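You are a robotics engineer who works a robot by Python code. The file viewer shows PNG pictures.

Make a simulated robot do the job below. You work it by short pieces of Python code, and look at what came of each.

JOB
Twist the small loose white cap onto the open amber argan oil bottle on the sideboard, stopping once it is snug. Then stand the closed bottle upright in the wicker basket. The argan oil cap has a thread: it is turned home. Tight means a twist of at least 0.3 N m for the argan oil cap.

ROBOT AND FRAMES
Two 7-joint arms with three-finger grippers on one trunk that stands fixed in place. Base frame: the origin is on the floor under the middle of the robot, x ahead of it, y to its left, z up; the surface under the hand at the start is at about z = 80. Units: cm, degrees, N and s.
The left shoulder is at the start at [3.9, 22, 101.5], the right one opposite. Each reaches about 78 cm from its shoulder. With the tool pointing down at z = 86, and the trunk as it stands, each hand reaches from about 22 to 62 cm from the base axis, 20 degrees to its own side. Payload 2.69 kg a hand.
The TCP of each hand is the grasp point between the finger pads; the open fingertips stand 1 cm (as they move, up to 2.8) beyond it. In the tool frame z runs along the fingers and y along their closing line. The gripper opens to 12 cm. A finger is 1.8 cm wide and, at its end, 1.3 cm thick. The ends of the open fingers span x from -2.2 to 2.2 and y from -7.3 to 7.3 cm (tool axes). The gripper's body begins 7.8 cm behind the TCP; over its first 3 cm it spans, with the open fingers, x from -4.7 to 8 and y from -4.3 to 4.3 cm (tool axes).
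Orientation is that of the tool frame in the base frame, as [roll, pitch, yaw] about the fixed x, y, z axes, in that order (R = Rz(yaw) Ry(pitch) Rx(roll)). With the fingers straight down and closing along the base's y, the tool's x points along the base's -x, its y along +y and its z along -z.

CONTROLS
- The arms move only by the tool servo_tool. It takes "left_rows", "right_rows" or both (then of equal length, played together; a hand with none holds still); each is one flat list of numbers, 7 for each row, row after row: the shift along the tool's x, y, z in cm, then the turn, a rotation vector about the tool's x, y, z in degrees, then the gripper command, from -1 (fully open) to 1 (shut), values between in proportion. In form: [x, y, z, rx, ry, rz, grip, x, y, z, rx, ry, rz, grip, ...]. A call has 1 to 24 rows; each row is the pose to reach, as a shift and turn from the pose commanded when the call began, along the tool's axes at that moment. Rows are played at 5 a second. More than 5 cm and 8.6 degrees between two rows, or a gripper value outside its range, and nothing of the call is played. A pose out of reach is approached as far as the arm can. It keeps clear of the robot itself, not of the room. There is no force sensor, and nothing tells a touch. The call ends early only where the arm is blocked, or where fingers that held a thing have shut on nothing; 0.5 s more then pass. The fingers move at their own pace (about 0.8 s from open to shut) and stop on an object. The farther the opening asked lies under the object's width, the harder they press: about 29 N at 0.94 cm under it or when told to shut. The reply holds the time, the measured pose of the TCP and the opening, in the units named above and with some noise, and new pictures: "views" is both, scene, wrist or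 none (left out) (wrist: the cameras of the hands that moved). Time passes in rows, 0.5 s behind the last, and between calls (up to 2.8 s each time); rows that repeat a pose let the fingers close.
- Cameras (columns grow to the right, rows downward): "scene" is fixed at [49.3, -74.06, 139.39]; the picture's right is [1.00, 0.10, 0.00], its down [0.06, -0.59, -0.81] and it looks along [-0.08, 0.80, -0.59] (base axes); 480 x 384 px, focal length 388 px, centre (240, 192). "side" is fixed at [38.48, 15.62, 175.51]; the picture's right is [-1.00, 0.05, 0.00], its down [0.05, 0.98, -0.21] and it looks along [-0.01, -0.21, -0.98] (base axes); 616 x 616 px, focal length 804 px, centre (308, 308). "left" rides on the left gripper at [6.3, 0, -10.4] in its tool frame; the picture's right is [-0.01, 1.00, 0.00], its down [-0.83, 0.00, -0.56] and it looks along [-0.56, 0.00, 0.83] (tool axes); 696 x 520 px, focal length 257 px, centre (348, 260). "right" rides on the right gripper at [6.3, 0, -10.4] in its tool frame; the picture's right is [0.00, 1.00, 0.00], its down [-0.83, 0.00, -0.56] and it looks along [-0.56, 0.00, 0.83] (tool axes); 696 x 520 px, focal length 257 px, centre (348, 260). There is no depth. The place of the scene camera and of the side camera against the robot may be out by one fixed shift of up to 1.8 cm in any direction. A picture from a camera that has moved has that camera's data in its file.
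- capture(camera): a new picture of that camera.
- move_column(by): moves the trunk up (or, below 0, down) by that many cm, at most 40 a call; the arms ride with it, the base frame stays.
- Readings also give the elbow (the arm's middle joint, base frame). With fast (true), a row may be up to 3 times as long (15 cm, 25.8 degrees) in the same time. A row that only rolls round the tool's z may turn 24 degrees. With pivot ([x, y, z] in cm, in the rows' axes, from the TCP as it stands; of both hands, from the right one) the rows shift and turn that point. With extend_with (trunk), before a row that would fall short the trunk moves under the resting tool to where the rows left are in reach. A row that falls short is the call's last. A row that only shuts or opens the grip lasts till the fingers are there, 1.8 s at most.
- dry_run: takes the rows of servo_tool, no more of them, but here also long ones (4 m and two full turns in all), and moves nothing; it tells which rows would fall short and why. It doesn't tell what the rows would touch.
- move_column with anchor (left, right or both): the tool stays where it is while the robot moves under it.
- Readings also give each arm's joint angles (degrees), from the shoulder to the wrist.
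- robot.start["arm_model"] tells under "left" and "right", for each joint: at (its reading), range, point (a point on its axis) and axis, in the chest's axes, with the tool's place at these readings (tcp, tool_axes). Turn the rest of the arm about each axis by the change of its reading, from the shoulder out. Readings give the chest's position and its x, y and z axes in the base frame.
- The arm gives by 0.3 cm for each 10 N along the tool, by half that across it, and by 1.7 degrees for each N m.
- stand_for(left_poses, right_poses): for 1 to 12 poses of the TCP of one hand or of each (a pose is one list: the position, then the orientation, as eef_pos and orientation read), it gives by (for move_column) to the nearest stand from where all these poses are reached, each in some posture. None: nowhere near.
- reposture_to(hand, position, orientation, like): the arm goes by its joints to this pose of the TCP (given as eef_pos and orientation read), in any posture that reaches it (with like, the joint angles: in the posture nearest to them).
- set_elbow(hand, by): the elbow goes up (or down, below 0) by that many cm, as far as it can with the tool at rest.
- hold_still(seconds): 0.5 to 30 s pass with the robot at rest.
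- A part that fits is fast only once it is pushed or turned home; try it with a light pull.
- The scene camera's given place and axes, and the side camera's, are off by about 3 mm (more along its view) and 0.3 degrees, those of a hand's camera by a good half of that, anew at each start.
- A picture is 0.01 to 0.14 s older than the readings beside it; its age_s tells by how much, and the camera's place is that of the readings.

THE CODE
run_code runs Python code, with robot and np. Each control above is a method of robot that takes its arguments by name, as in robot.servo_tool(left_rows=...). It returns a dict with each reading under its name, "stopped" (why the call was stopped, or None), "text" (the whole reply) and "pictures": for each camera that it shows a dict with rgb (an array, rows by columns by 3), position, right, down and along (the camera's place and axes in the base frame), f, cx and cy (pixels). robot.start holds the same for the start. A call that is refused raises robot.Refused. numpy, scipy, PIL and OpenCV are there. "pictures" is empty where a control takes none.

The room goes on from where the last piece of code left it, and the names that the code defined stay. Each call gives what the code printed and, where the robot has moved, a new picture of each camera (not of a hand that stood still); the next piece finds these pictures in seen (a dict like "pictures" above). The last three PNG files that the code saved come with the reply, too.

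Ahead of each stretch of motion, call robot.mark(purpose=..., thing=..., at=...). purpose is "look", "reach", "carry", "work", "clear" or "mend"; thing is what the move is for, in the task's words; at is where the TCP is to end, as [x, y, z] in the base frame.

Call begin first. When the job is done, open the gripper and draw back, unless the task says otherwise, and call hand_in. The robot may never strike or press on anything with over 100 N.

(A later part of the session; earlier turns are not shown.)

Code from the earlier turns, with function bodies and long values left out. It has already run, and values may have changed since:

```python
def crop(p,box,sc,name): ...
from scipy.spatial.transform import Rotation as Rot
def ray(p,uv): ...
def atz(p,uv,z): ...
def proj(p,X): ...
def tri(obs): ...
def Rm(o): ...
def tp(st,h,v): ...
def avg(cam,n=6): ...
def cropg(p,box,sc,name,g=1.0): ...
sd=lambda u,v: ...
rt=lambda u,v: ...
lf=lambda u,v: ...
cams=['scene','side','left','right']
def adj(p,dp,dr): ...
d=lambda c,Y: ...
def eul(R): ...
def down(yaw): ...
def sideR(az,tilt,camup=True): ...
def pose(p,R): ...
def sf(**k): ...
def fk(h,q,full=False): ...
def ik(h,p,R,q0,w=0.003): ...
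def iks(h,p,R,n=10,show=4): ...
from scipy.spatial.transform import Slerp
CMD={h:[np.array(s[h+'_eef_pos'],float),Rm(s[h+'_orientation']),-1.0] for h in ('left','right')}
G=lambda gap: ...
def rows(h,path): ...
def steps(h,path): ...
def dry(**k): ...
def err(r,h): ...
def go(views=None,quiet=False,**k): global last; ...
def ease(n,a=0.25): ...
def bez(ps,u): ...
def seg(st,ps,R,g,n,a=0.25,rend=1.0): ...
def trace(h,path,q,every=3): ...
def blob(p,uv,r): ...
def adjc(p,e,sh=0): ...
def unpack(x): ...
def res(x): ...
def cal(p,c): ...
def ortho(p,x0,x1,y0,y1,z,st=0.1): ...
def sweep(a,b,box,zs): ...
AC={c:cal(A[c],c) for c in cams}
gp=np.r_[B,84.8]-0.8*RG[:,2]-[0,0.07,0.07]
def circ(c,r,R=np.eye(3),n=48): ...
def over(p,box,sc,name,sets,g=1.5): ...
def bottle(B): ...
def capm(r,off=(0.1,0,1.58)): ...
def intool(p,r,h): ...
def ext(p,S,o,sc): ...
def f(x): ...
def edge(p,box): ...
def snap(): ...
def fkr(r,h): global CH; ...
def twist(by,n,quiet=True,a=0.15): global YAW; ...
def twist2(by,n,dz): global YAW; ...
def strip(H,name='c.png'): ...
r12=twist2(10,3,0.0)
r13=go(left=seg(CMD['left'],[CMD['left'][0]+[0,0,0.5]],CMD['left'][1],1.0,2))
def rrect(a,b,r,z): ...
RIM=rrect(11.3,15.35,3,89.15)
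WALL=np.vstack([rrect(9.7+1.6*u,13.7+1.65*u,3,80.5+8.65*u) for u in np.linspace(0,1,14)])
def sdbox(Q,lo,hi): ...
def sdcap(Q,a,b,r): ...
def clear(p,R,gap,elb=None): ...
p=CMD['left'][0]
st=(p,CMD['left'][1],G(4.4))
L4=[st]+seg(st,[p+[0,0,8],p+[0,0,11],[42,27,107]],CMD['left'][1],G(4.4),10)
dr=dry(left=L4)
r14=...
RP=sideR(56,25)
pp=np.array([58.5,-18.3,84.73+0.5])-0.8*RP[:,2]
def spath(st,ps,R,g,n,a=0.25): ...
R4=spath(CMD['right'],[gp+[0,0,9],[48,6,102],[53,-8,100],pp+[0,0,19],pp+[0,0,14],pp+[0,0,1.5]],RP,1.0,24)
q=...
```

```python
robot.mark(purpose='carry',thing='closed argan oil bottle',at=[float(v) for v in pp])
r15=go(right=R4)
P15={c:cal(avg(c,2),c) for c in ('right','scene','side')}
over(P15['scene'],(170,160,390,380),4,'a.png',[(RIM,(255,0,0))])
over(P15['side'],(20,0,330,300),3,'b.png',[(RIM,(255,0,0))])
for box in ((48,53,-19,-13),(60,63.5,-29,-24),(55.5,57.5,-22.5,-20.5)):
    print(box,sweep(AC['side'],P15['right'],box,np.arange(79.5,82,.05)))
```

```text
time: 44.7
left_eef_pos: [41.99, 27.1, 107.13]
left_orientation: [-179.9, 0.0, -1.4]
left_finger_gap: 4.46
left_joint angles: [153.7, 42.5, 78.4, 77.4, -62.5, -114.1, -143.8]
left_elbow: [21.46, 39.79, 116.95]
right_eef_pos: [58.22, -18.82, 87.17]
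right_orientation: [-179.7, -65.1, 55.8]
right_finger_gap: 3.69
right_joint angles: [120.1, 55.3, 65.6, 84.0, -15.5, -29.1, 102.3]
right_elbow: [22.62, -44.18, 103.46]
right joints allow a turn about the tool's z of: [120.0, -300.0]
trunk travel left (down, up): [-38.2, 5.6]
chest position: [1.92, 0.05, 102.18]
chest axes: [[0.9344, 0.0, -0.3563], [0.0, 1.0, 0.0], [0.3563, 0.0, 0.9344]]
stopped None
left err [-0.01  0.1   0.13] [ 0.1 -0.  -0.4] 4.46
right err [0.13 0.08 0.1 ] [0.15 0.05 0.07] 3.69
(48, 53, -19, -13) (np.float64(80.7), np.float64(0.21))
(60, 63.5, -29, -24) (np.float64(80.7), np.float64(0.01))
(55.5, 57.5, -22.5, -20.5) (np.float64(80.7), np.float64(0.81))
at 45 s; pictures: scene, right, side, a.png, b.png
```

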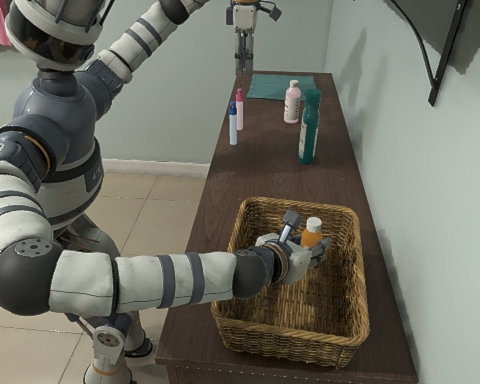

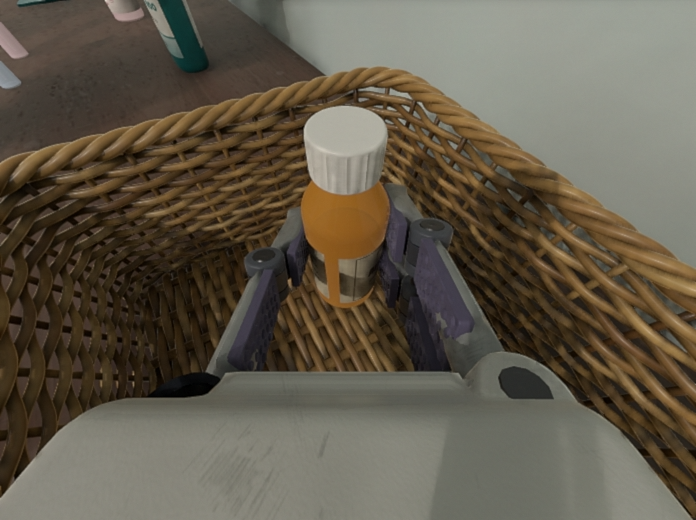

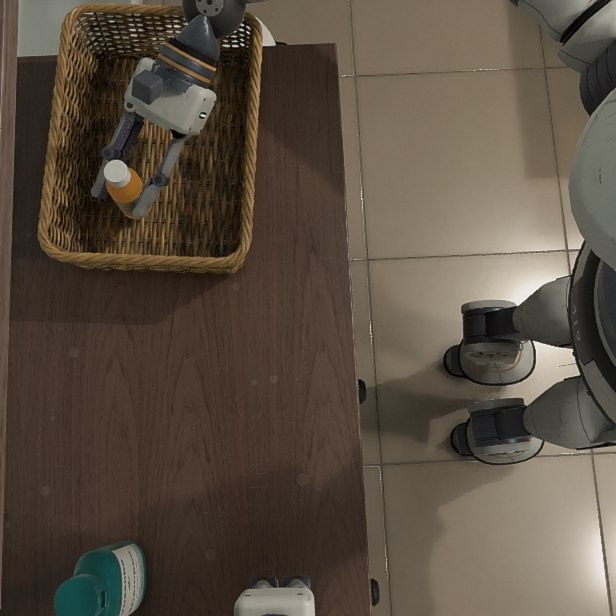

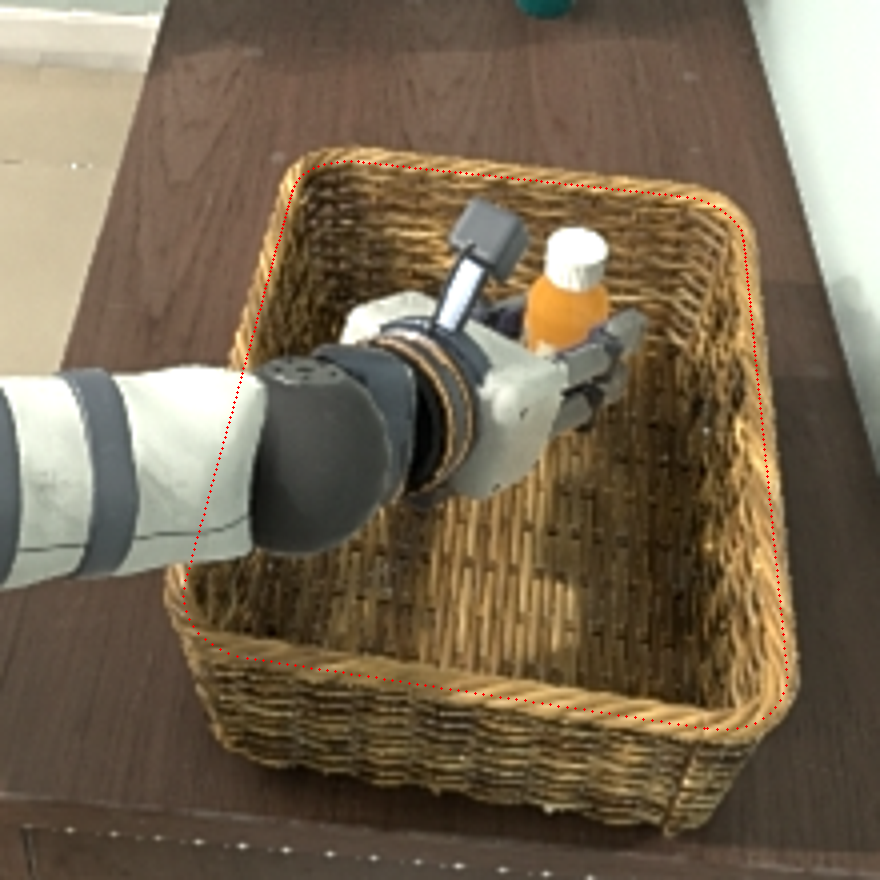

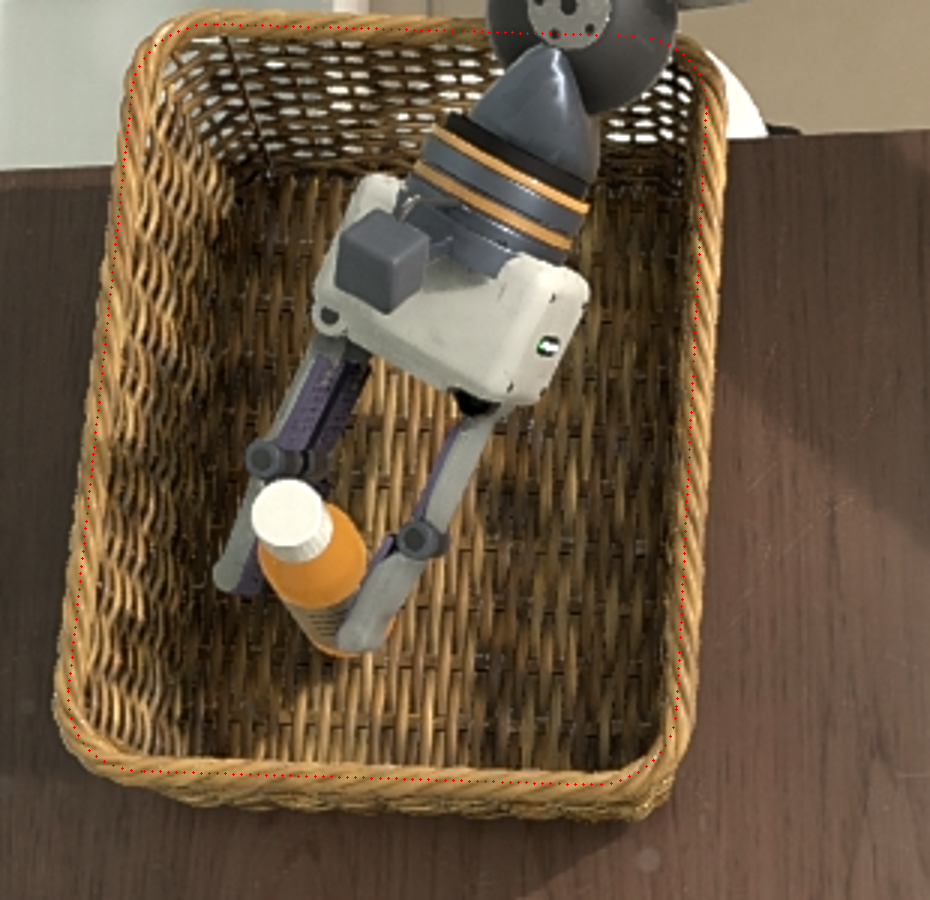

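```python
robot.mark(purpose='carry',thing='closed argan oil bottle',at=[float(v) for v in pp])
r16=go(right=seg(CMD['right'],[pp+[0,0,0.03]],RP,1.0,5))
P16={c:cal(avg(c,2),c) for c in ('right','scene','side')}
print(fkr(r15,'right'),fkr(r16,'right'),P15['right']['position'],P16['right']['position'])
print(sweep(AC['side'],P16['right'],(55.5,57.5,-22.5,-20.5),np.arange(79.5,82,.05)))
over(P16['right'],(250,90,450,380),3.5,'a.png',[])
over(P16['scene'],(170,160,390,380),4,'b.png',[(RIM,(255,0,0))])
```

```text
time: 46.0
left_eef_pos: [41.96, 27.1, 107.12]
left_orientation: [-179.9, 0.0, -1.4]
left_finger_gap: 4.46
left_joint angles: [153.6, 42.5, 78.4, 77.4, -62.5, -114.0, -143.8]
left_elbow: [21.46, 39.79, 116.95]
right_eef_pos: [58.17, -18.81, 85.98]
right_orientation: [179.2, -65.1, 56.7]
right_finger_gap: 3.69
right_joint angles: [117.9, 55.2, 66.5, 83.7, -14.7, -28.2, 100.0]
right_elbow: [22.55, -44.28, 102.71]
right joints allow a turn about the tool's z of: [120.0, -300.0]
trunk travel left (down, up): [-38.2, 5.6]
chest position: [1.87, 0.05, 102.2]
chest axes: [[0.9347, 0.0, -0.3554], [0.0, 1.0, 0.0], [0.3554, 0.0, 0.9347]]
stopped None
left err [-0.04  0.1   0.12] [ 0.1 -0.  -0.4] 4.46
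right err [0.08 0.09 0.38] [-0.1  -0.34 -0.03] 3.69
(array([ 58.  , -18.76,  86.91]), array([-179.52,  -65.03,   55.69])) (array([ 58.02, -18.76,  85.83]), array([179.44, -65.19,  56.46])) [ 54.23 -24.54  97.28] [ 54.21 -24.5   96.33]
(np.float64(79.5), np.float64(0.37))
at 46 s; pictures: scene, right, side, a.png, b.png
```

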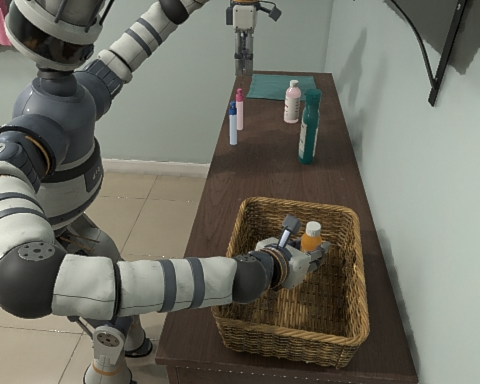

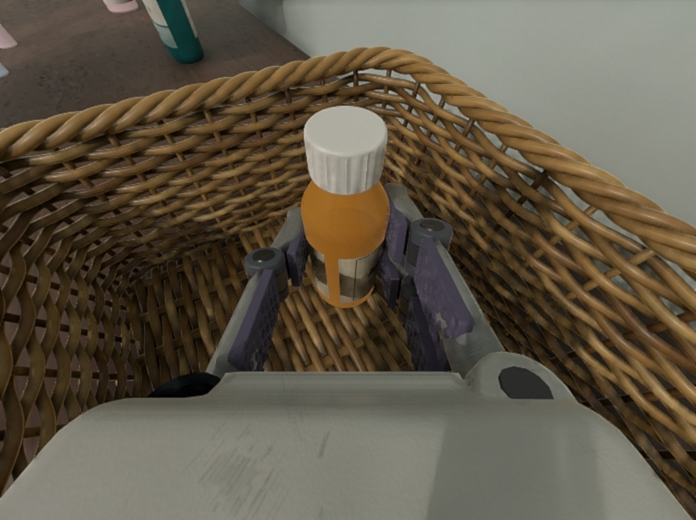

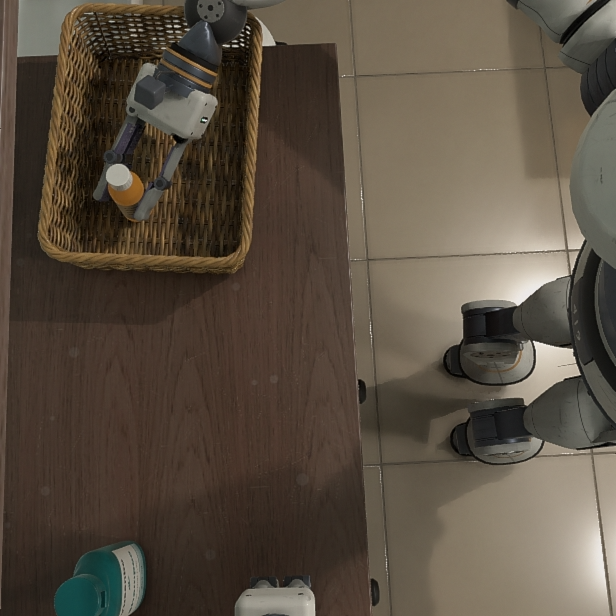

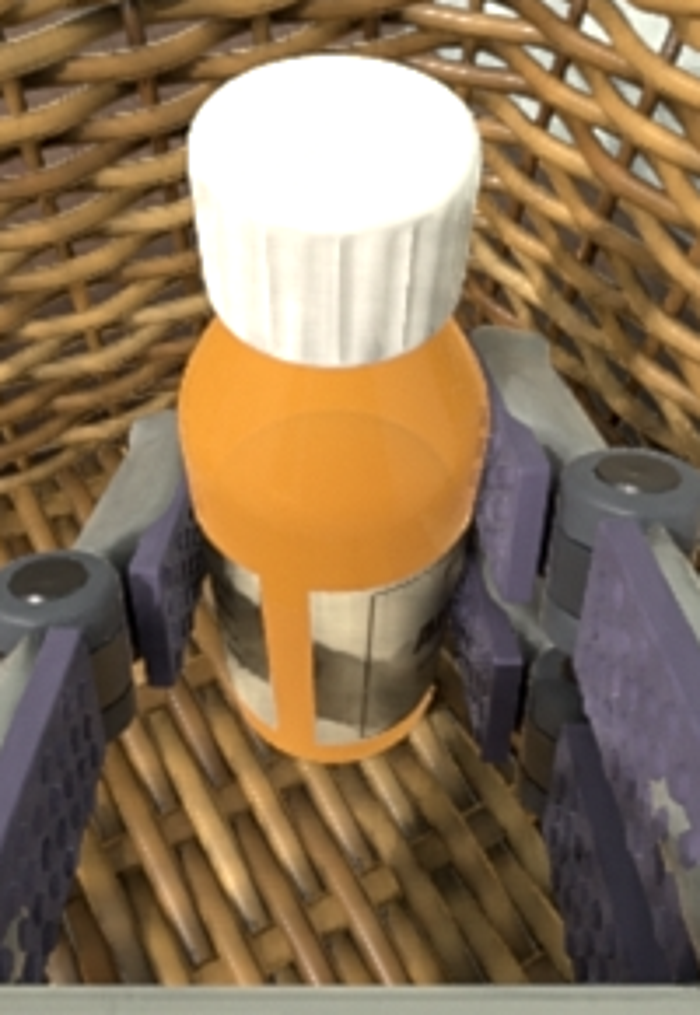

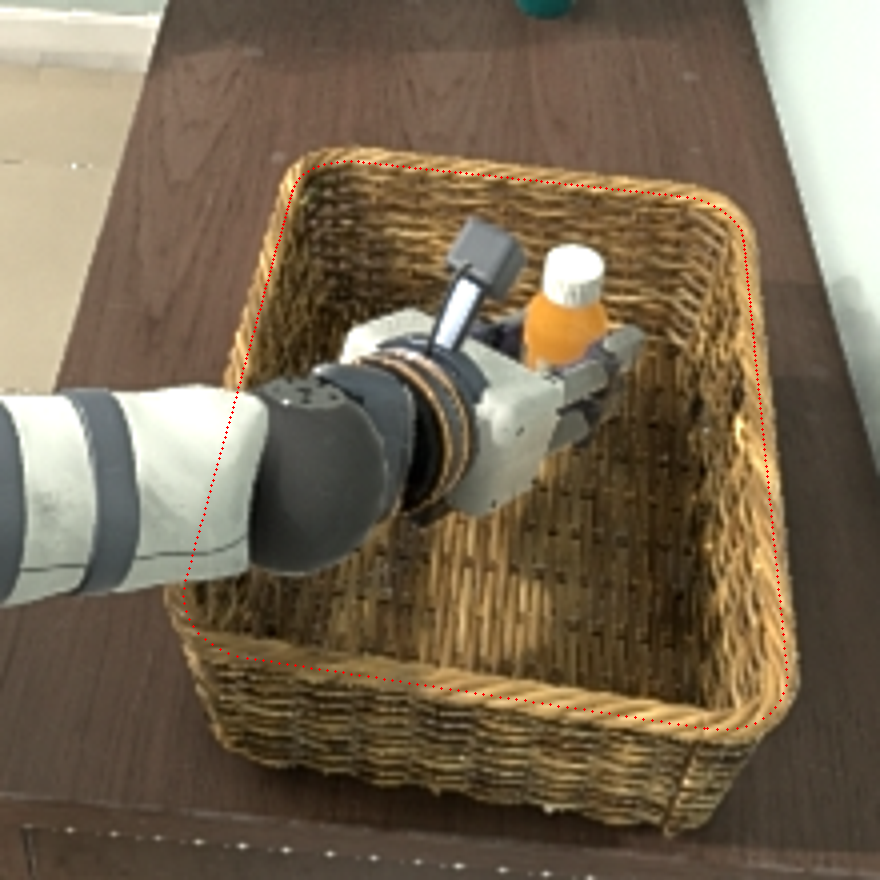

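```python
p=pp+[0,0,0.3]; bk=-np.array([np.cos(np.radians(56)),np.sin(np.radians(56)),0])
st=(p,RP,G(6.0))
end=p+bk*7+[0,0,17]
R5=[(p,RP,G(4.0)),st]+spath(st,[p+[0,0,7]+bk*0.5,p+[0,0,12]+bk*2,end],RP,G(6.0),10)
for p_,R_,g_ in R5: c=clear(p_,R_,6,[22,-44,103]); print(p_,min(c,key=c.get),min(c.values()))
dr=dry(right=R5)
if 'every row is in reach' in dr['text']:
    robot.mark(purpose='clear',thing='closed argan oil bottle',at=[float(v) for v in end])
    r17=go(right=R5)
    P17={c:cal(avg(c,2),c) for c in cams}
    over(P17['scene'],(200,60,390,380),3,'a.png',[(RIM,(255,0,0))],1.3)
    over(P17['side'],(20,0,330,300),3,'b.png',[(RIM,(255,0,0)),(circ([58.55,-18.25,91.65],1.33),(0,0,255)),(circ([58.55,-18.25,80.9],1.9),(0,255,0))],1.3)
```

```text
[ 58.09 -18.9   85.87] fing 2.1
[ 58.09 -18.9   85.87] fing 2.1
[ 58.07 -18.93  86.36] fing 2.2
[ 58.   -19.05  87.85] fing 2.5
[ 57.81 -19.33  90.3 ] fing 3.2
[ 57.51 -19.76  92.73] fing 4.0
[ 57.09 -20.39  95.09] fing 5.1
[ 56.51 -21.25  97.34] fing 6.8
[ 55.79 -22.32  99.46] fing 8.7
[ 54.94 -23.58 101.42] fing 10.7
[ 54.37 -24.42 102.51] bot 11.7
[ 54.18 -24.7  102.87] bot 11.8
{'right': array([2.5, 0. ])}
every row is in reach
time: 49.3
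left_eef_pos: [41.99, 27.1, 107.13]
left_orientation: [-179.9, 0.0, -1.4]
left_finger_gap: 4.46
left_joint angles: [153.7, 42.5, 78.4, 77.4, -62.5, -114.1, -143.8]
left_elbow: [21.31, 39.54, 117.0]
right_eef_pos: [54.26, -24.6, 102.87]
right_orientation: [-179.7, -65.1, 55.8]
right_finger_gap: 5.99
right_joint angles: [149.8, 63.4, 56.3, 86.3, -23.6, -46.1, 122.3]
right_elbow: [16.67, -47.12, 109.63]
right joints allow a turn about the tool's z of: [80.0, -310.0]
trunk travel left (down, up): [-38.2, 5.6]
chest position: [1.91, 0.05, 102.2]
chest axes: [[0.9346, 0.0, -0.3557], [0.0, 1.0, 0.0], [0.3557, 0.0, 0.9346]]
stopped None
left err [-0.01  0.1   0.13] [ 0.1 -0.  -0.4] 4.46
right err [0.08 0.1  0.  ] [0.15 0.05 0.07] 5.99
at 49 s; pictures: scene, right, side, a.png, b.png
```

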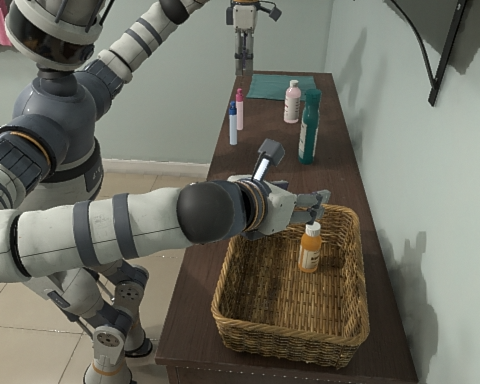

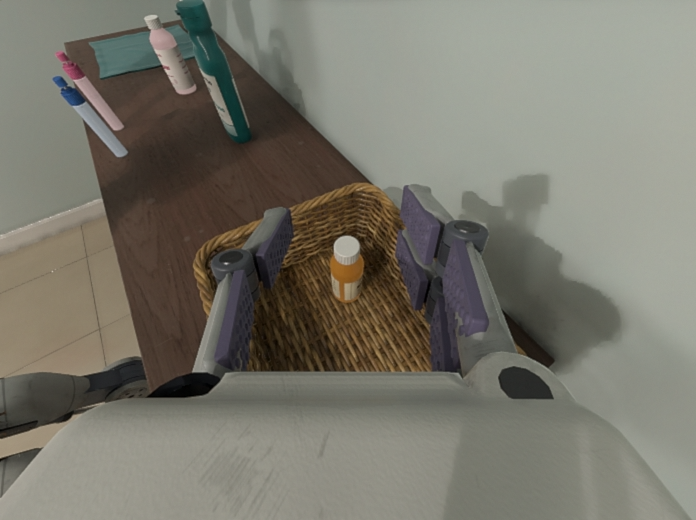

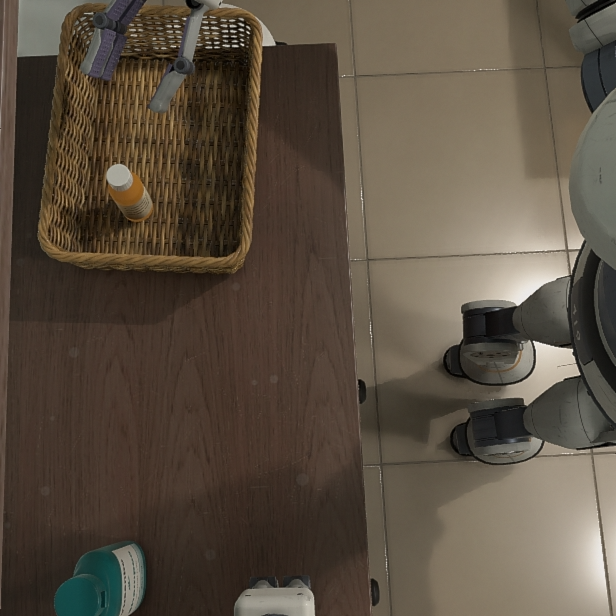

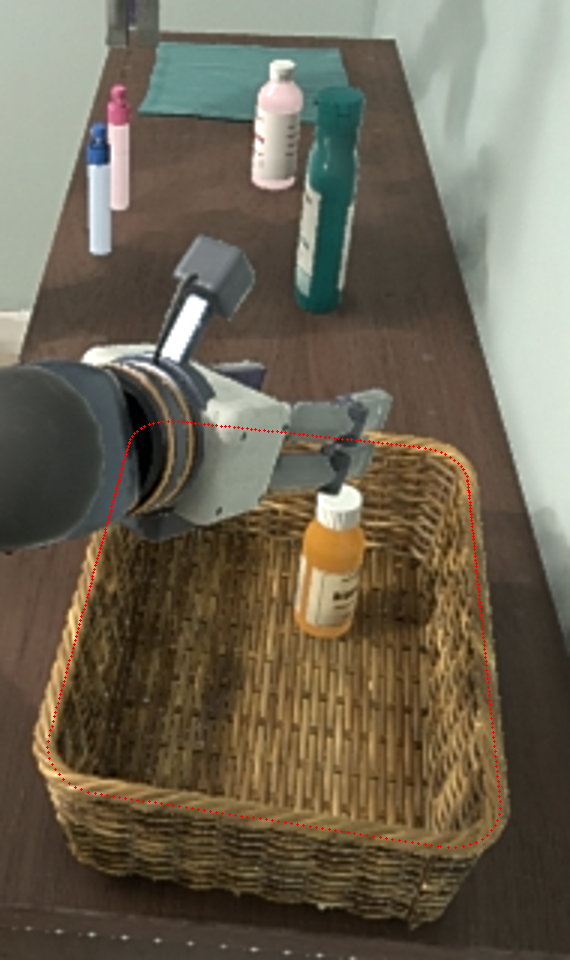

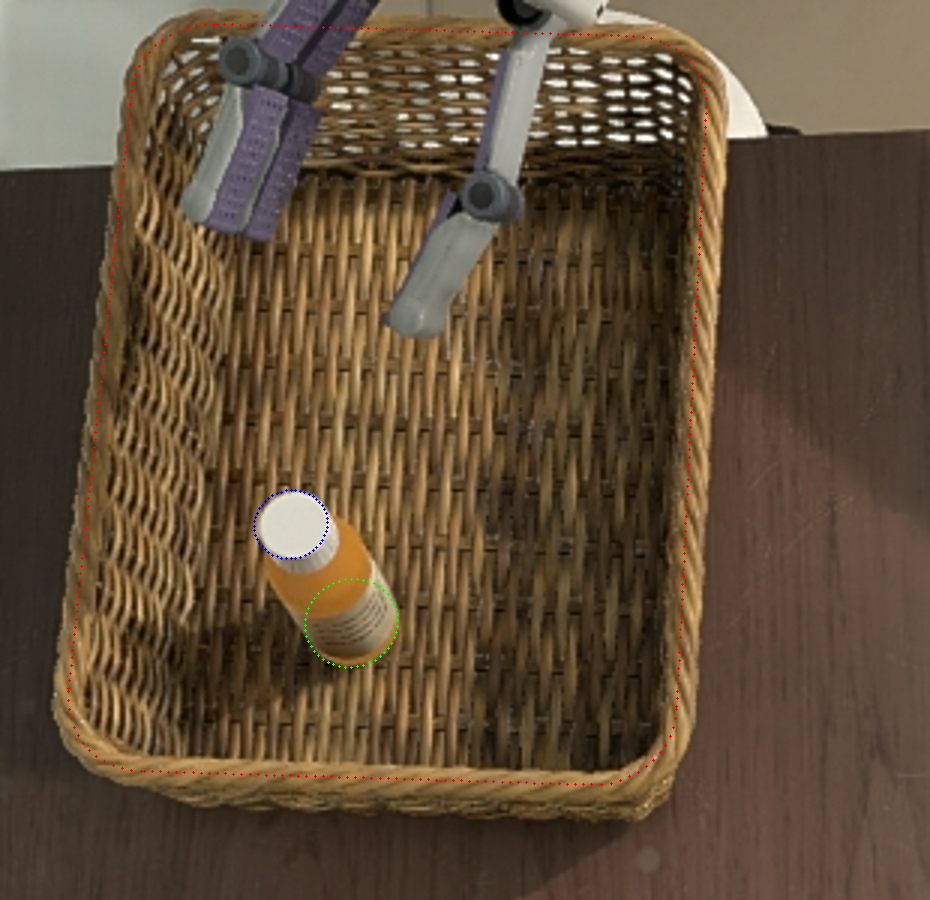

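Request:
hand_in()

```text
Handed in.
```

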